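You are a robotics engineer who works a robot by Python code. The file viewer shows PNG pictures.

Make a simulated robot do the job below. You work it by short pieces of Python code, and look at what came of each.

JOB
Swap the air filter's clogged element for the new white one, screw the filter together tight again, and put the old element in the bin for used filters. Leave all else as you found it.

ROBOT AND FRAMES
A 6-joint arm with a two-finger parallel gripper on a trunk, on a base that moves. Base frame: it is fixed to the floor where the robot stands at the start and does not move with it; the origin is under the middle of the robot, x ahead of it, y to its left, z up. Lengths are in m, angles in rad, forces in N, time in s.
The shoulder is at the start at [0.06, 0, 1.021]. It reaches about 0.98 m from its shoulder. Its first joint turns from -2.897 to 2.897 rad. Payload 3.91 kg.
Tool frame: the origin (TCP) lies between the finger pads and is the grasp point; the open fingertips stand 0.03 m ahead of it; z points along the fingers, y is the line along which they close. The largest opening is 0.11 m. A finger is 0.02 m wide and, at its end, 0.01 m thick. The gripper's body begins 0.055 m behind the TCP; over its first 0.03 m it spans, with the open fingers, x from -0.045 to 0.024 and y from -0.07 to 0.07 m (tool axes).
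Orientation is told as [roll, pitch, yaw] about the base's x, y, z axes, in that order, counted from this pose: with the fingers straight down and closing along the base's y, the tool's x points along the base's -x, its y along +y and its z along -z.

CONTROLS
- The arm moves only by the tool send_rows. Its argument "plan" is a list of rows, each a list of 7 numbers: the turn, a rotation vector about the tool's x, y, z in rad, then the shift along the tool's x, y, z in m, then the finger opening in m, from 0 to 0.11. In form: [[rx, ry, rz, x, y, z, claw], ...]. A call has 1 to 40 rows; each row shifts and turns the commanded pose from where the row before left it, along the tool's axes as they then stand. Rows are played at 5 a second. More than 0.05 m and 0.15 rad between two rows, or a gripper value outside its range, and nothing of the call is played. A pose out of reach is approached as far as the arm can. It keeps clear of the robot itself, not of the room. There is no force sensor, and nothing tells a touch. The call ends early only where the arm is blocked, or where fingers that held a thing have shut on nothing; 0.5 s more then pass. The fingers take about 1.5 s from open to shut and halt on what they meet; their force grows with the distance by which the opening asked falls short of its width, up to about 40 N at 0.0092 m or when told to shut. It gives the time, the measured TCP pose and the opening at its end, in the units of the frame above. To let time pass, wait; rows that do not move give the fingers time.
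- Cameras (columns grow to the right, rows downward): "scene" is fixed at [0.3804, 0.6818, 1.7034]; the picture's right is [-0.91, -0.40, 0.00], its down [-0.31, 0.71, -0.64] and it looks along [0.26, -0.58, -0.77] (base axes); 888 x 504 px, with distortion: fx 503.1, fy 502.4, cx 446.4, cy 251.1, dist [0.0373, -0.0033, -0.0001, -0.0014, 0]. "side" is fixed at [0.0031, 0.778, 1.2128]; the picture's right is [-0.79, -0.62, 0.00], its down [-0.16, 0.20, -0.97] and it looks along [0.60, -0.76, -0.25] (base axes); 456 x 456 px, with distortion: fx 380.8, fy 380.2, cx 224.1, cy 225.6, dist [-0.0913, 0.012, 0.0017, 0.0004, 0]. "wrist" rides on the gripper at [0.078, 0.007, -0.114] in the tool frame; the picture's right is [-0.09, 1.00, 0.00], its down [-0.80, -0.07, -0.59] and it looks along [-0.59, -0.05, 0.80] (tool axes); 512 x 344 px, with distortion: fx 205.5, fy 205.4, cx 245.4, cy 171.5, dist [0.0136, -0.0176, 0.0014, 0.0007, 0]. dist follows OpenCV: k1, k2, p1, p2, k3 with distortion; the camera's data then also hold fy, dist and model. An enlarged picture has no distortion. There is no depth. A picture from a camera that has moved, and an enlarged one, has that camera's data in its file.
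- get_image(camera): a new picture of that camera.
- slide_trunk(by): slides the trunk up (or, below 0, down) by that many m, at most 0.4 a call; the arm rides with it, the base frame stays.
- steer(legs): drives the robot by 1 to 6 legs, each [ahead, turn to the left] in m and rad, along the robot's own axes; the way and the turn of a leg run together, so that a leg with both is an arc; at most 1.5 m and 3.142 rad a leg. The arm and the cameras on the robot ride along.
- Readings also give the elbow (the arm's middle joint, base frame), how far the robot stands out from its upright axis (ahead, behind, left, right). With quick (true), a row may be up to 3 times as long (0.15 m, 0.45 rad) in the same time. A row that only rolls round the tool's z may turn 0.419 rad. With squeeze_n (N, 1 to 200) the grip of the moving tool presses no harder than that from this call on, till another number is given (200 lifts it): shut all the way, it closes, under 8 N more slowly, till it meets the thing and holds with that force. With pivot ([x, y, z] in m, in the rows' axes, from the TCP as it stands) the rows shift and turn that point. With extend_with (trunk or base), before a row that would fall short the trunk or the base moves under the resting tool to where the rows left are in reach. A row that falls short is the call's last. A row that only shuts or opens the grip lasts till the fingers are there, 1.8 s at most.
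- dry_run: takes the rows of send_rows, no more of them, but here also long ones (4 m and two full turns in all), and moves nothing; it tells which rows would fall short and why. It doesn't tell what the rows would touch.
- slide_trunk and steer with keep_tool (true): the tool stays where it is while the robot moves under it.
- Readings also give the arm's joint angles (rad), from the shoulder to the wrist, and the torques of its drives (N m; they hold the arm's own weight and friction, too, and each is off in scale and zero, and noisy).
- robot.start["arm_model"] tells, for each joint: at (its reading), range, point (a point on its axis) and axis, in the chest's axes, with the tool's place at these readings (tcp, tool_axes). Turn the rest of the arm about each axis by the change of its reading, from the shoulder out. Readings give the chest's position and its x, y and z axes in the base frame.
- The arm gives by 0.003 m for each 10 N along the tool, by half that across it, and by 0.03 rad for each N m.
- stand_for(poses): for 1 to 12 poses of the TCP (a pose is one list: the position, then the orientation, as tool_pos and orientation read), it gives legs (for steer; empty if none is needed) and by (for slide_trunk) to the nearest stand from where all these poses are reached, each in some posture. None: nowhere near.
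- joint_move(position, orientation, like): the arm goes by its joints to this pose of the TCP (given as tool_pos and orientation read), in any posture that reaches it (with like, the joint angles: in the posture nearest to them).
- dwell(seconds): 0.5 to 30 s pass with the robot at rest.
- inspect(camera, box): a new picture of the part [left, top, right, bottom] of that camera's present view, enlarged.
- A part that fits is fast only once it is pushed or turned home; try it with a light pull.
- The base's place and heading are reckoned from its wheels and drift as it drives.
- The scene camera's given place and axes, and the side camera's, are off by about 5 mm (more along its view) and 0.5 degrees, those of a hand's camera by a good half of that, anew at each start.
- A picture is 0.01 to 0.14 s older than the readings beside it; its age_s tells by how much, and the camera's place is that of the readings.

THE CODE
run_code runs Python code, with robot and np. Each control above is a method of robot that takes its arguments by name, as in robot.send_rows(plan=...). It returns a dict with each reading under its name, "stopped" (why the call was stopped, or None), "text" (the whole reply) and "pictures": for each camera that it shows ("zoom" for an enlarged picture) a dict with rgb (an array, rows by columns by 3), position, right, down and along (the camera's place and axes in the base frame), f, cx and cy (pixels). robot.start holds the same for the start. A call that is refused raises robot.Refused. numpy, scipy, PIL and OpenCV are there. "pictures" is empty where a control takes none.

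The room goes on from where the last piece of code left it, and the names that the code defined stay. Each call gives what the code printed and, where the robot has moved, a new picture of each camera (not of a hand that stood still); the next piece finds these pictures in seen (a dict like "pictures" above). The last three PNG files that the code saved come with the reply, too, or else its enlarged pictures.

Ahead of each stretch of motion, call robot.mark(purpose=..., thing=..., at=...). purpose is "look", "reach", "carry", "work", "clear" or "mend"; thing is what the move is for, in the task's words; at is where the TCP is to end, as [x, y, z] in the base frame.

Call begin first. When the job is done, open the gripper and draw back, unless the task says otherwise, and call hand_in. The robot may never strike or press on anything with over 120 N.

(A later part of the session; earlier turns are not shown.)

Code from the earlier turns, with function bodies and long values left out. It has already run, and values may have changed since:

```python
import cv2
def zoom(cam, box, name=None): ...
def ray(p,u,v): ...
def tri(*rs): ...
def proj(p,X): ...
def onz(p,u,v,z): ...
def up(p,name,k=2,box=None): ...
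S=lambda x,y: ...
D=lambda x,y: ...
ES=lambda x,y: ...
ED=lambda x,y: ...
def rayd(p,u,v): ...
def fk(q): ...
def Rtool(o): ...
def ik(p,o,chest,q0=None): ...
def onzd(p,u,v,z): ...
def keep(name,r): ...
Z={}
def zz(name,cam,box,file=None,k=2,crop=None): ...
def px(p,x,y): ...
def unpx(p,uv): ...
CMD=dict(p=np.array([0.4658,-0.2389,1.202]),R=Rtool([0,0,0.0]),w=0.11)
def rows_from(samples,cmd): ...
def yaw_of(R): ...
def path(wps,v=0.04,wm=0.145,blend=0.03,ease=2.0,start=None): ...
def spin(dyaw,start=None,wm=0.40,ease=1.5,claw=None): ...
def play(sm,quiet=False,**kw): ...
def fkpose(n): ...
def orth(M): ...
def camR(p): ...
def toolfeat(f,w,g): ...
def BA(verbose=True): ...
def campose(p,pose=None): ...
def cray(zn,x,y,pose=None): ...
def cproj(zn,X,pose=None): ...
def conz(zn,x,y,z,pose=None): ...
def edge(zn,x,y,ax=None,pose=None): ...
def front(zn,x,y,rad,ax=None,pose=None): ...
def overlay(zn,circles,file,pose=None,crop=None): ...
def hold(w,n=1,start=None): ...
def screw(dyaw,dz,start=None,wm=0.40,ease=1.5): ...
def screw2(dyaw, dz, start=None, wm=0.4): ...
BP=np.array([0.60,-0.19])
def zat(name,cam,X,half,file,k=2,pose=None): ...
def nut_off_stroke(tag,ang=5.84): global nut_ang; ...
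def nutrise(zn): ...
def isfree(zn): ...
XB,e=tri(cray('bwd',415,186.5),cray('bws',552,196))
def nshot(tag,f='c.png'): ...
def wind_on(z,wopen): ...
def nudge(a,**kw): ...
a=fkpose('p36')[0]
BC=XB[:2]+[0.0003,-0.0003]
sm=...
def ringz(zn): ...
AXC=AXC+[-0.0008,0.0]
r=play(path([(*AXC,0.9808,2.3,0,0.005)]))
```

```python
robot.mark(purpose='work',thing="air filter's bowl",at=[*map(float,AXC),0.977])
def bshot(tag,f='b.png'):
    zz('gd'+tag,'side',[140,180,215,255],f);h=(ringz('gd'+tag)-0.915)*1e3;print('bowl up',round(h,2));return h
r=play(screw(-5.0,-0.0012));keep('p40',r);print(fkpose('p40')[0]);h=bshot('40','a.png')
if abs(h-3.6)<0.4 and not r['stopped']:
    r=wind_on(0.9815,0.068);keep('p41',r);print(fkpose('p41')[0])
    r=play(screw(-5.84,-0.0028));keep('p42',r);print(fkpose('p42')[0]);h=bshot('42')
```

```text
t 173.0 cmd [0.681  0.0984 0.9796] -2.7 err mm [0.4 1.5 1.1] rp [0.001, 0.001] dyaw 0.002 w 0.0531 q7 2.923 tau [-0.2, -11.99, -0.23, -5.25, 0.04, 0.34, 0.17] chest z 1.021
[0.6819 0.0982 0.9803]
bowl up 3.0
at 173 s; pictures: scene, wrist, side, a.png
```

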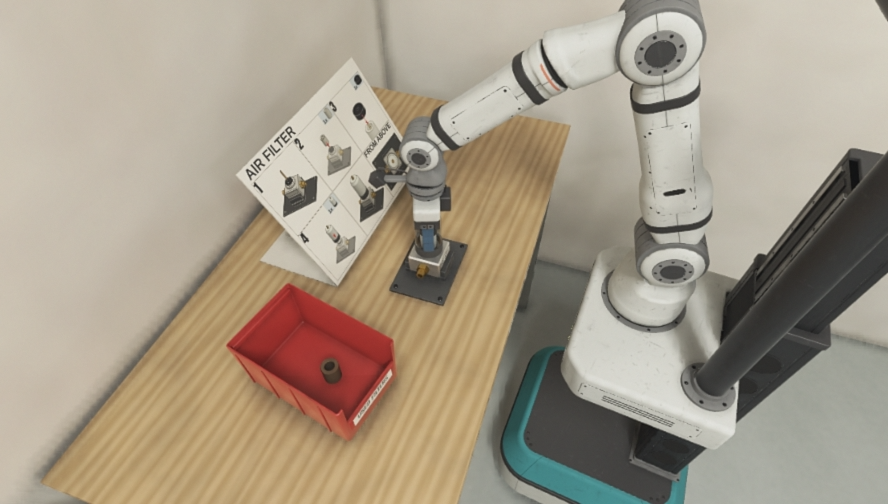

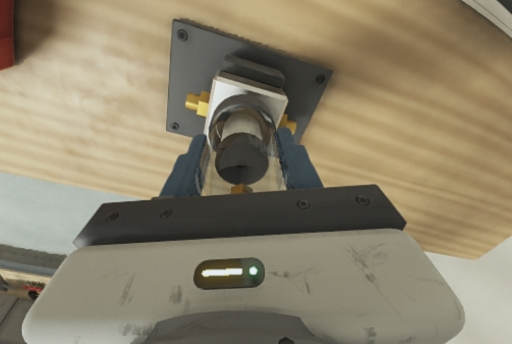

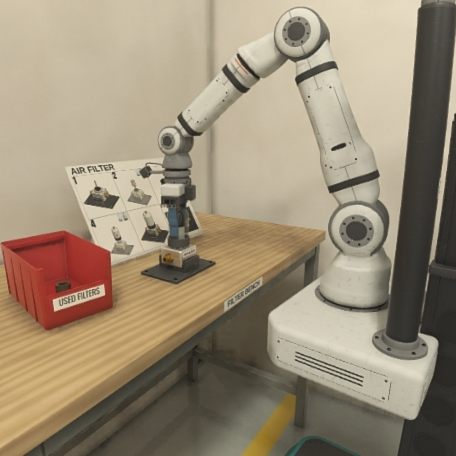

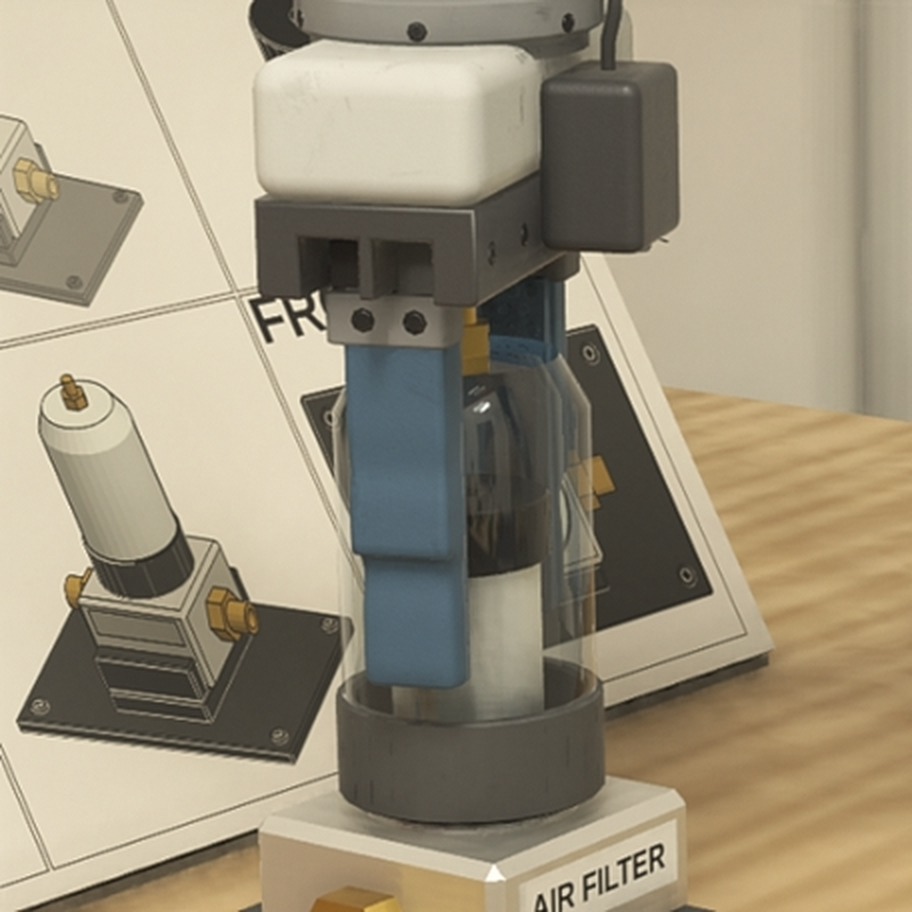

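```python
def ringtop(zn):
    g=cv2.cvtColor(Z[zn]['rgb'],cv2.COLOR_RGB2GRAY).astype(float)[:,240:250].mean(1)
    d=-np.diff(g);i=348+np.argmax(d[348:380]);w=np.clip(d[i-1:i+2],0,None);y=(w*(np.arange(i-1,i+2)+.5)).sum()/w.sum()
    return front(zn,490,2*y+.5,.0275)
T6=ringtop('gd39')
def bshot(tag,f='b.png'):
    zz('gd'+tag,'side',[140,180,215,255],f);h=6+(ringtop('gd'+tag)-T6)*1e3;print('bowl up',round(h,2));return h
print(6+(ringtop('gd40')-T6)*1e3)
r=wind_on(0.9815,0.068);keep('p41',r);print(fkpose('p41')[0])
r=play(screw(-5.84,-0.0028));keep('p42',r);print(fkpose('p42')[0]);h=bshot('42')
```

```text
3.6000000000000423
t 178.9 cmd [0.681  0.0984 0.9815] 3.14 err mm [ 0.3 -1.4 -3.3] rp [0.003, 0.0] dyaw 0.004 w 0.053 q7 -2.918 tau [-0.44, -16.01, -0.31, -8.78, 0.11, -0.24, 0.09] chest z 1.0213
[0.6802 0.0978 0.979 ]
t 182.7 cmd [0.681  0.0984 0.9787] -2.7 err mm [-1.2 -0.6 -3.4] rp [0.001, -0.001] dyaw 0.002 w 0.053 q7 2.925 tau [-2.35, -16.31, -0.17, -10.55, 0.59, -0.55, 0.08] chest z 1.0212
[0.6808 0.0987 0.9765]
bowl up 0.9
at 183 s; pictures: scene, wrist, side, b.png
```

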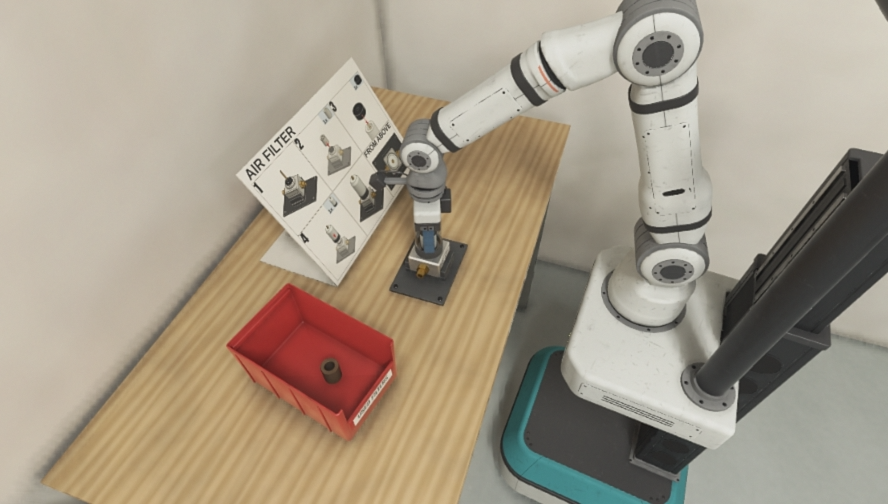

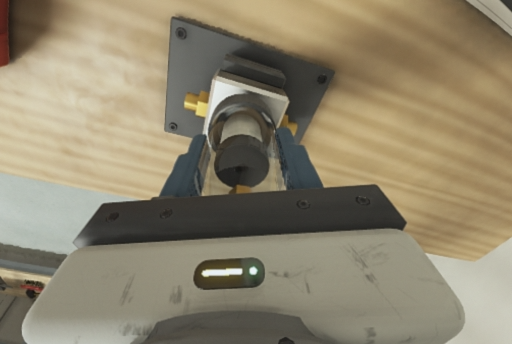

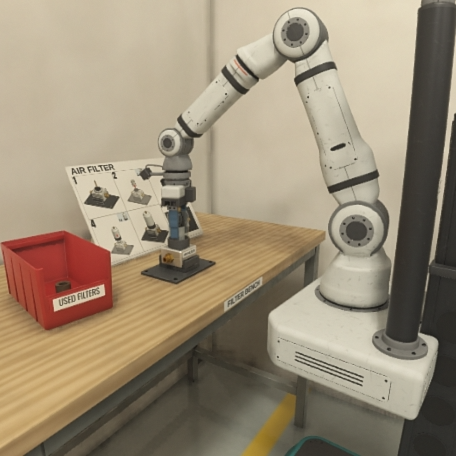

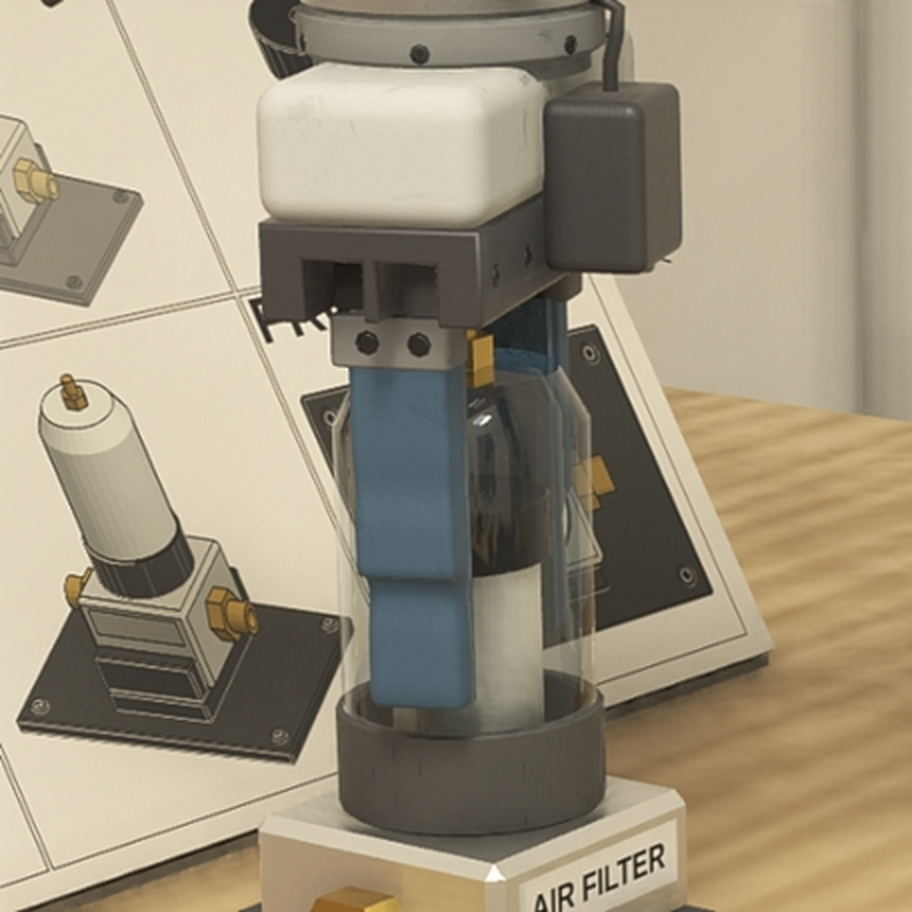

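```python
sm=hold(0.068);sm+=screw(3.6,0.0012,start=sm[-1]);sm+=hold(0.0,start=sm[-1]);sm+=screw(-1.7,-0.0016,start=sm[-1],wm=0.3,ease=2)
r=play(sm);keep('p43',r);print(fkpose('p43')[0]);bshot('43','a.png')
zz('w43','wrist',[160,70,330,200],'a.png',2)
for i in range(3):
    if r['stopped'] or r['joint torques'][6]>0.75: break
    r=nudge(0.09)
bshot('44');zz('w44','wrist',[160,70,330,200],'c.png',2)
```

```text
t 188.6 cmd [0.681  0.0984 0.9783] -0.8 err mm [-1.4 -0.6  0.3] rp [0.0, -0.003] dyaw 0.013 w 0.0528 q7 1.016 tau [-0.21, -13.17, -0.18, -6.99, 0.41, -0.13, 0.44] chest z 1.0213
[0.6818 0.0986 0.9772]
bowl up -0.0
t 189.5 cmd [0.681  0.0984 0.9783] -0.89 err mm [-1.4 -0.6  0.3] rp [0.001, -0.003] dyaw 0.033 w 0.0528 q7 1.084 tau [0.47, -13.05, -0.26, -6.94, 0.85, -0.03, 1.02] chest z 1.0213
bowl up -0.0
at 190 s; pictures: scene, wrist, side, a.png, b.png, c.png
```

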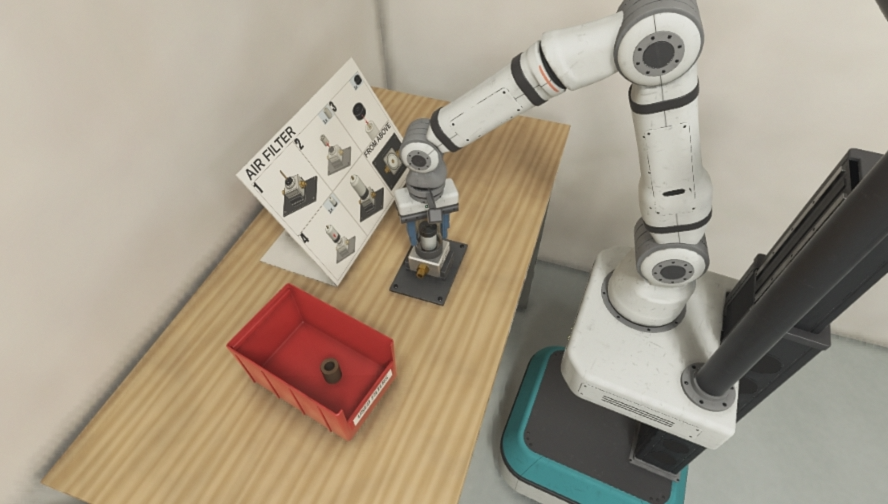

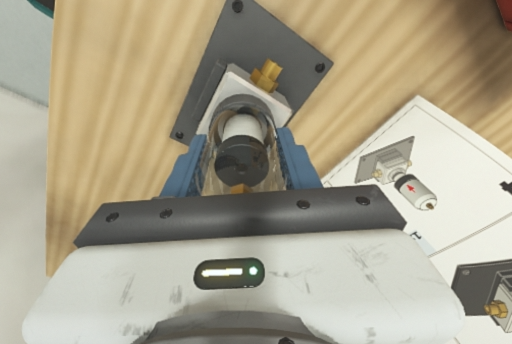

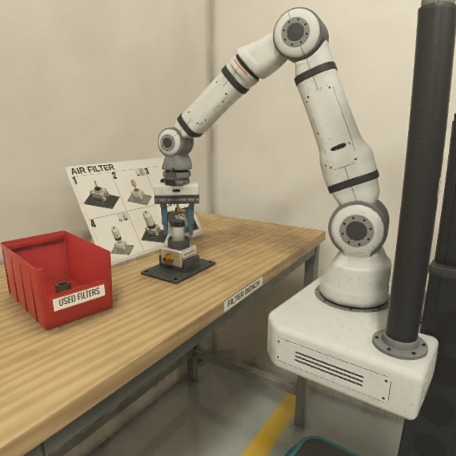

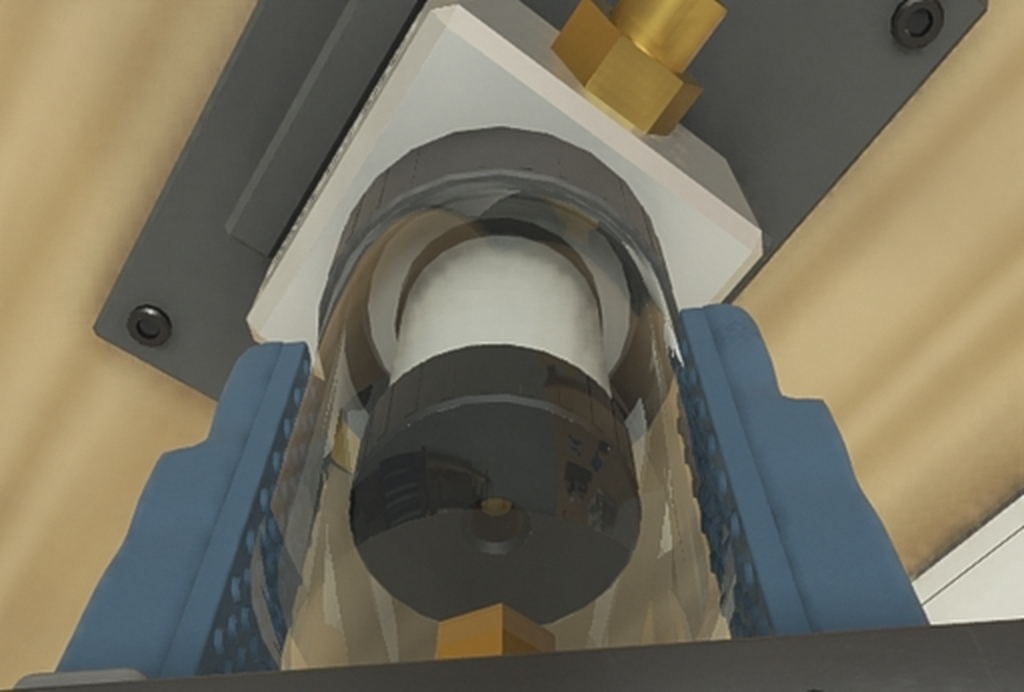

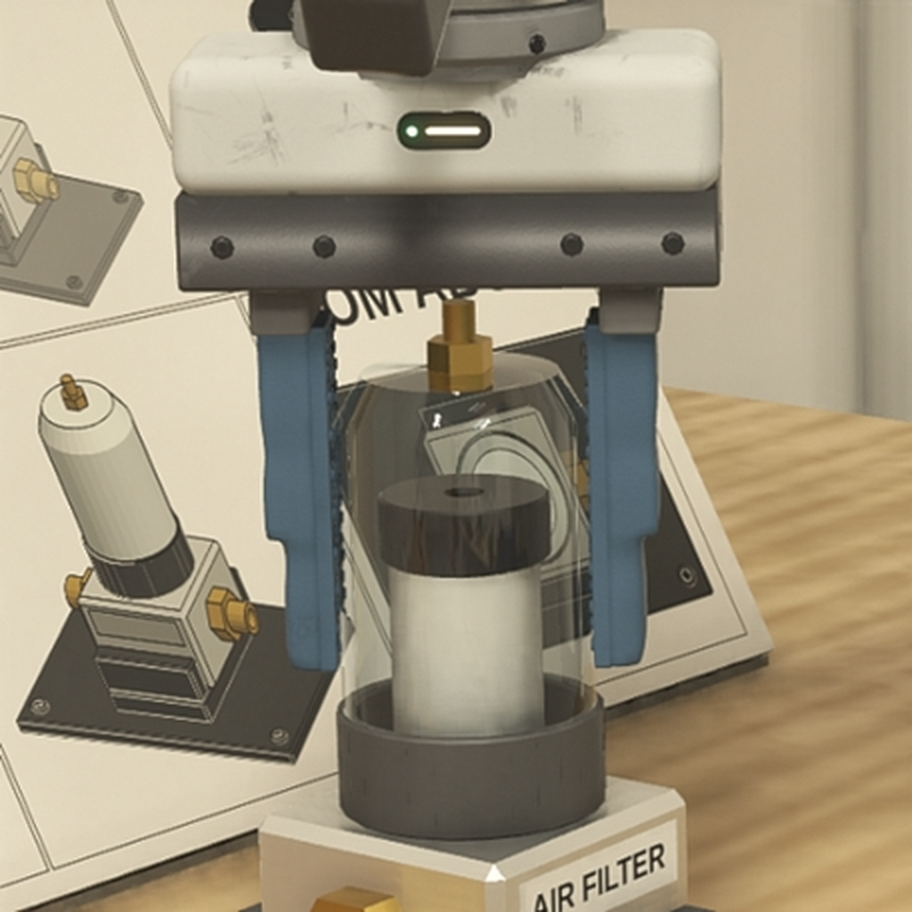

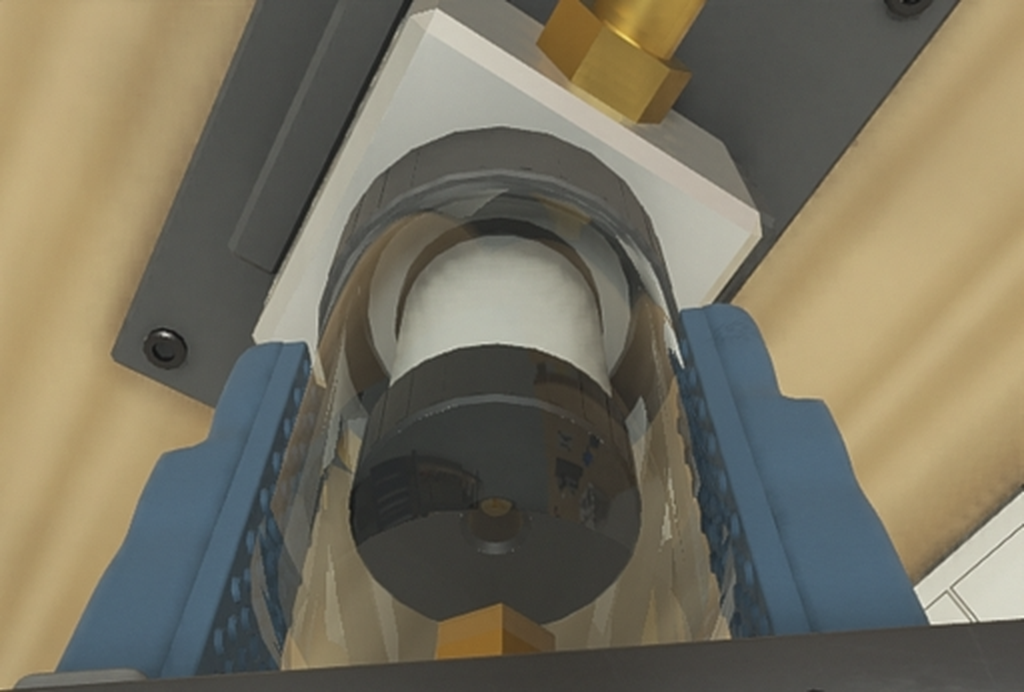

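```python
robot.mark(purpose='clear',thing="air filter's bowl",at=[0.58,0.0,1.16])
sm=hold(0.085)
sm+=path([(*AXC,1.11,CMD['yaw'],0.10,0.035),(0.58,0.0,1.16,CMD['yaw'],0.11,0.04)],blend=0.035,start=sm[-1])
r=play(sm)
zz('endS','scene',[392,205,470,289],'a.png',2,(200,0,700,505))
zz('endD','side',[140,200,220,285],'b.png')
zz('endB','scene',[215,270,410,450],'c.png',1,(150,0,740,505))
```

```text
t 192.7 cmd [0.58 0.   1.16] -0.89 err mm [ 0.8 -0.3 -2.7] rp [0.005, -0.002] dyaw 0.0 w 0.1078 q7 0.892 tau [-0.82, -6.02, -0.31, -9.37, 0.03, 0.03, 0.12] chest z 1.0213
at 193 s; pictures: scene, wrist, side, a.png, b.png, c.png
```

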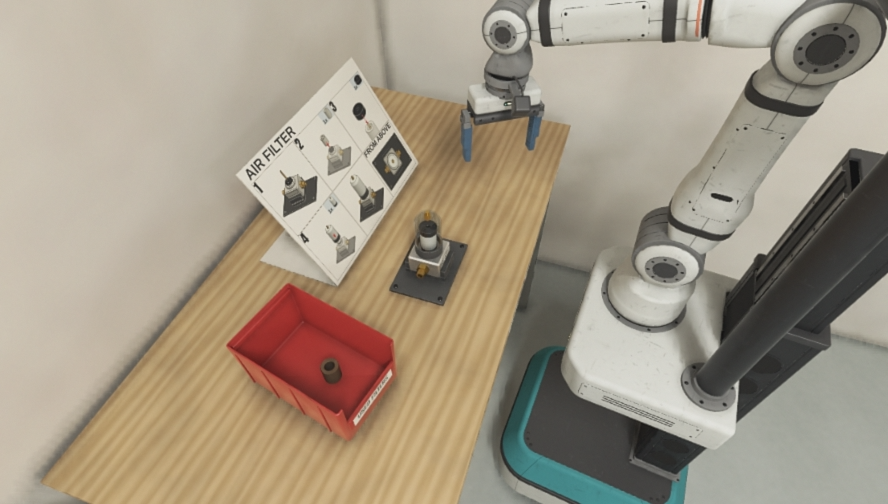

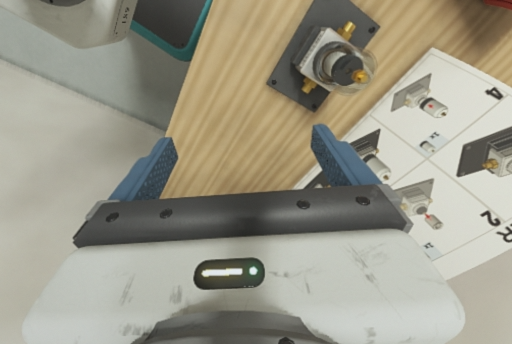

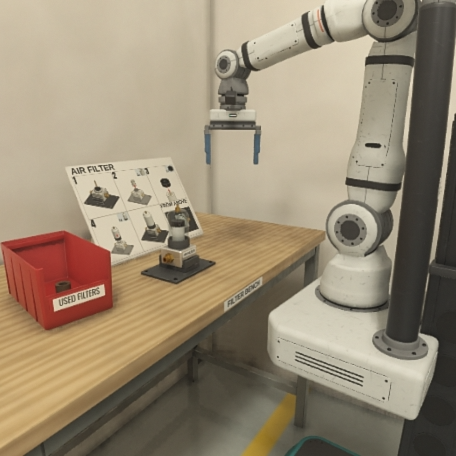

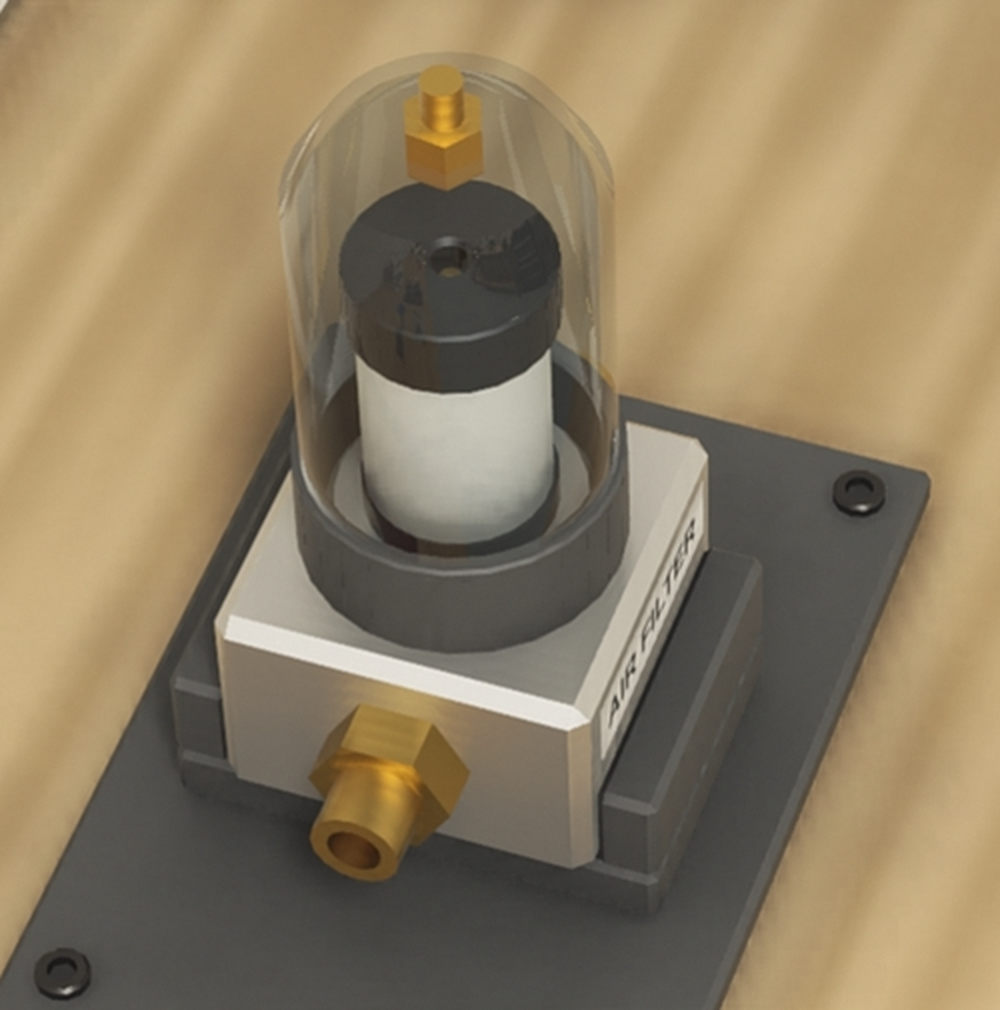

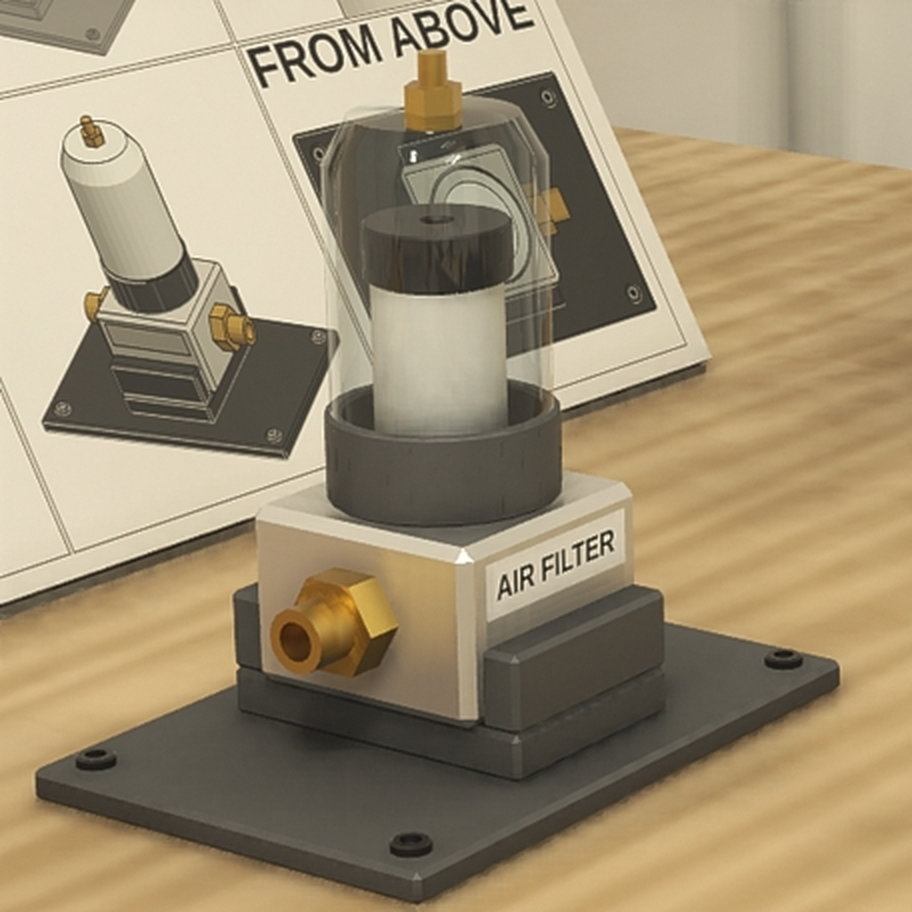

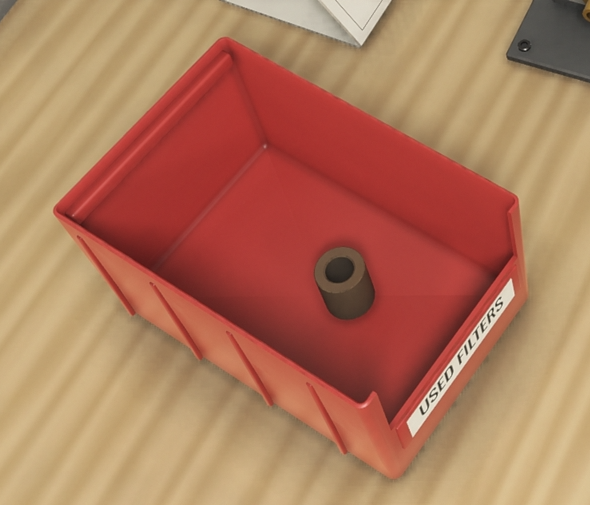

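Request:
hand_in()

```text
Handed in.
```

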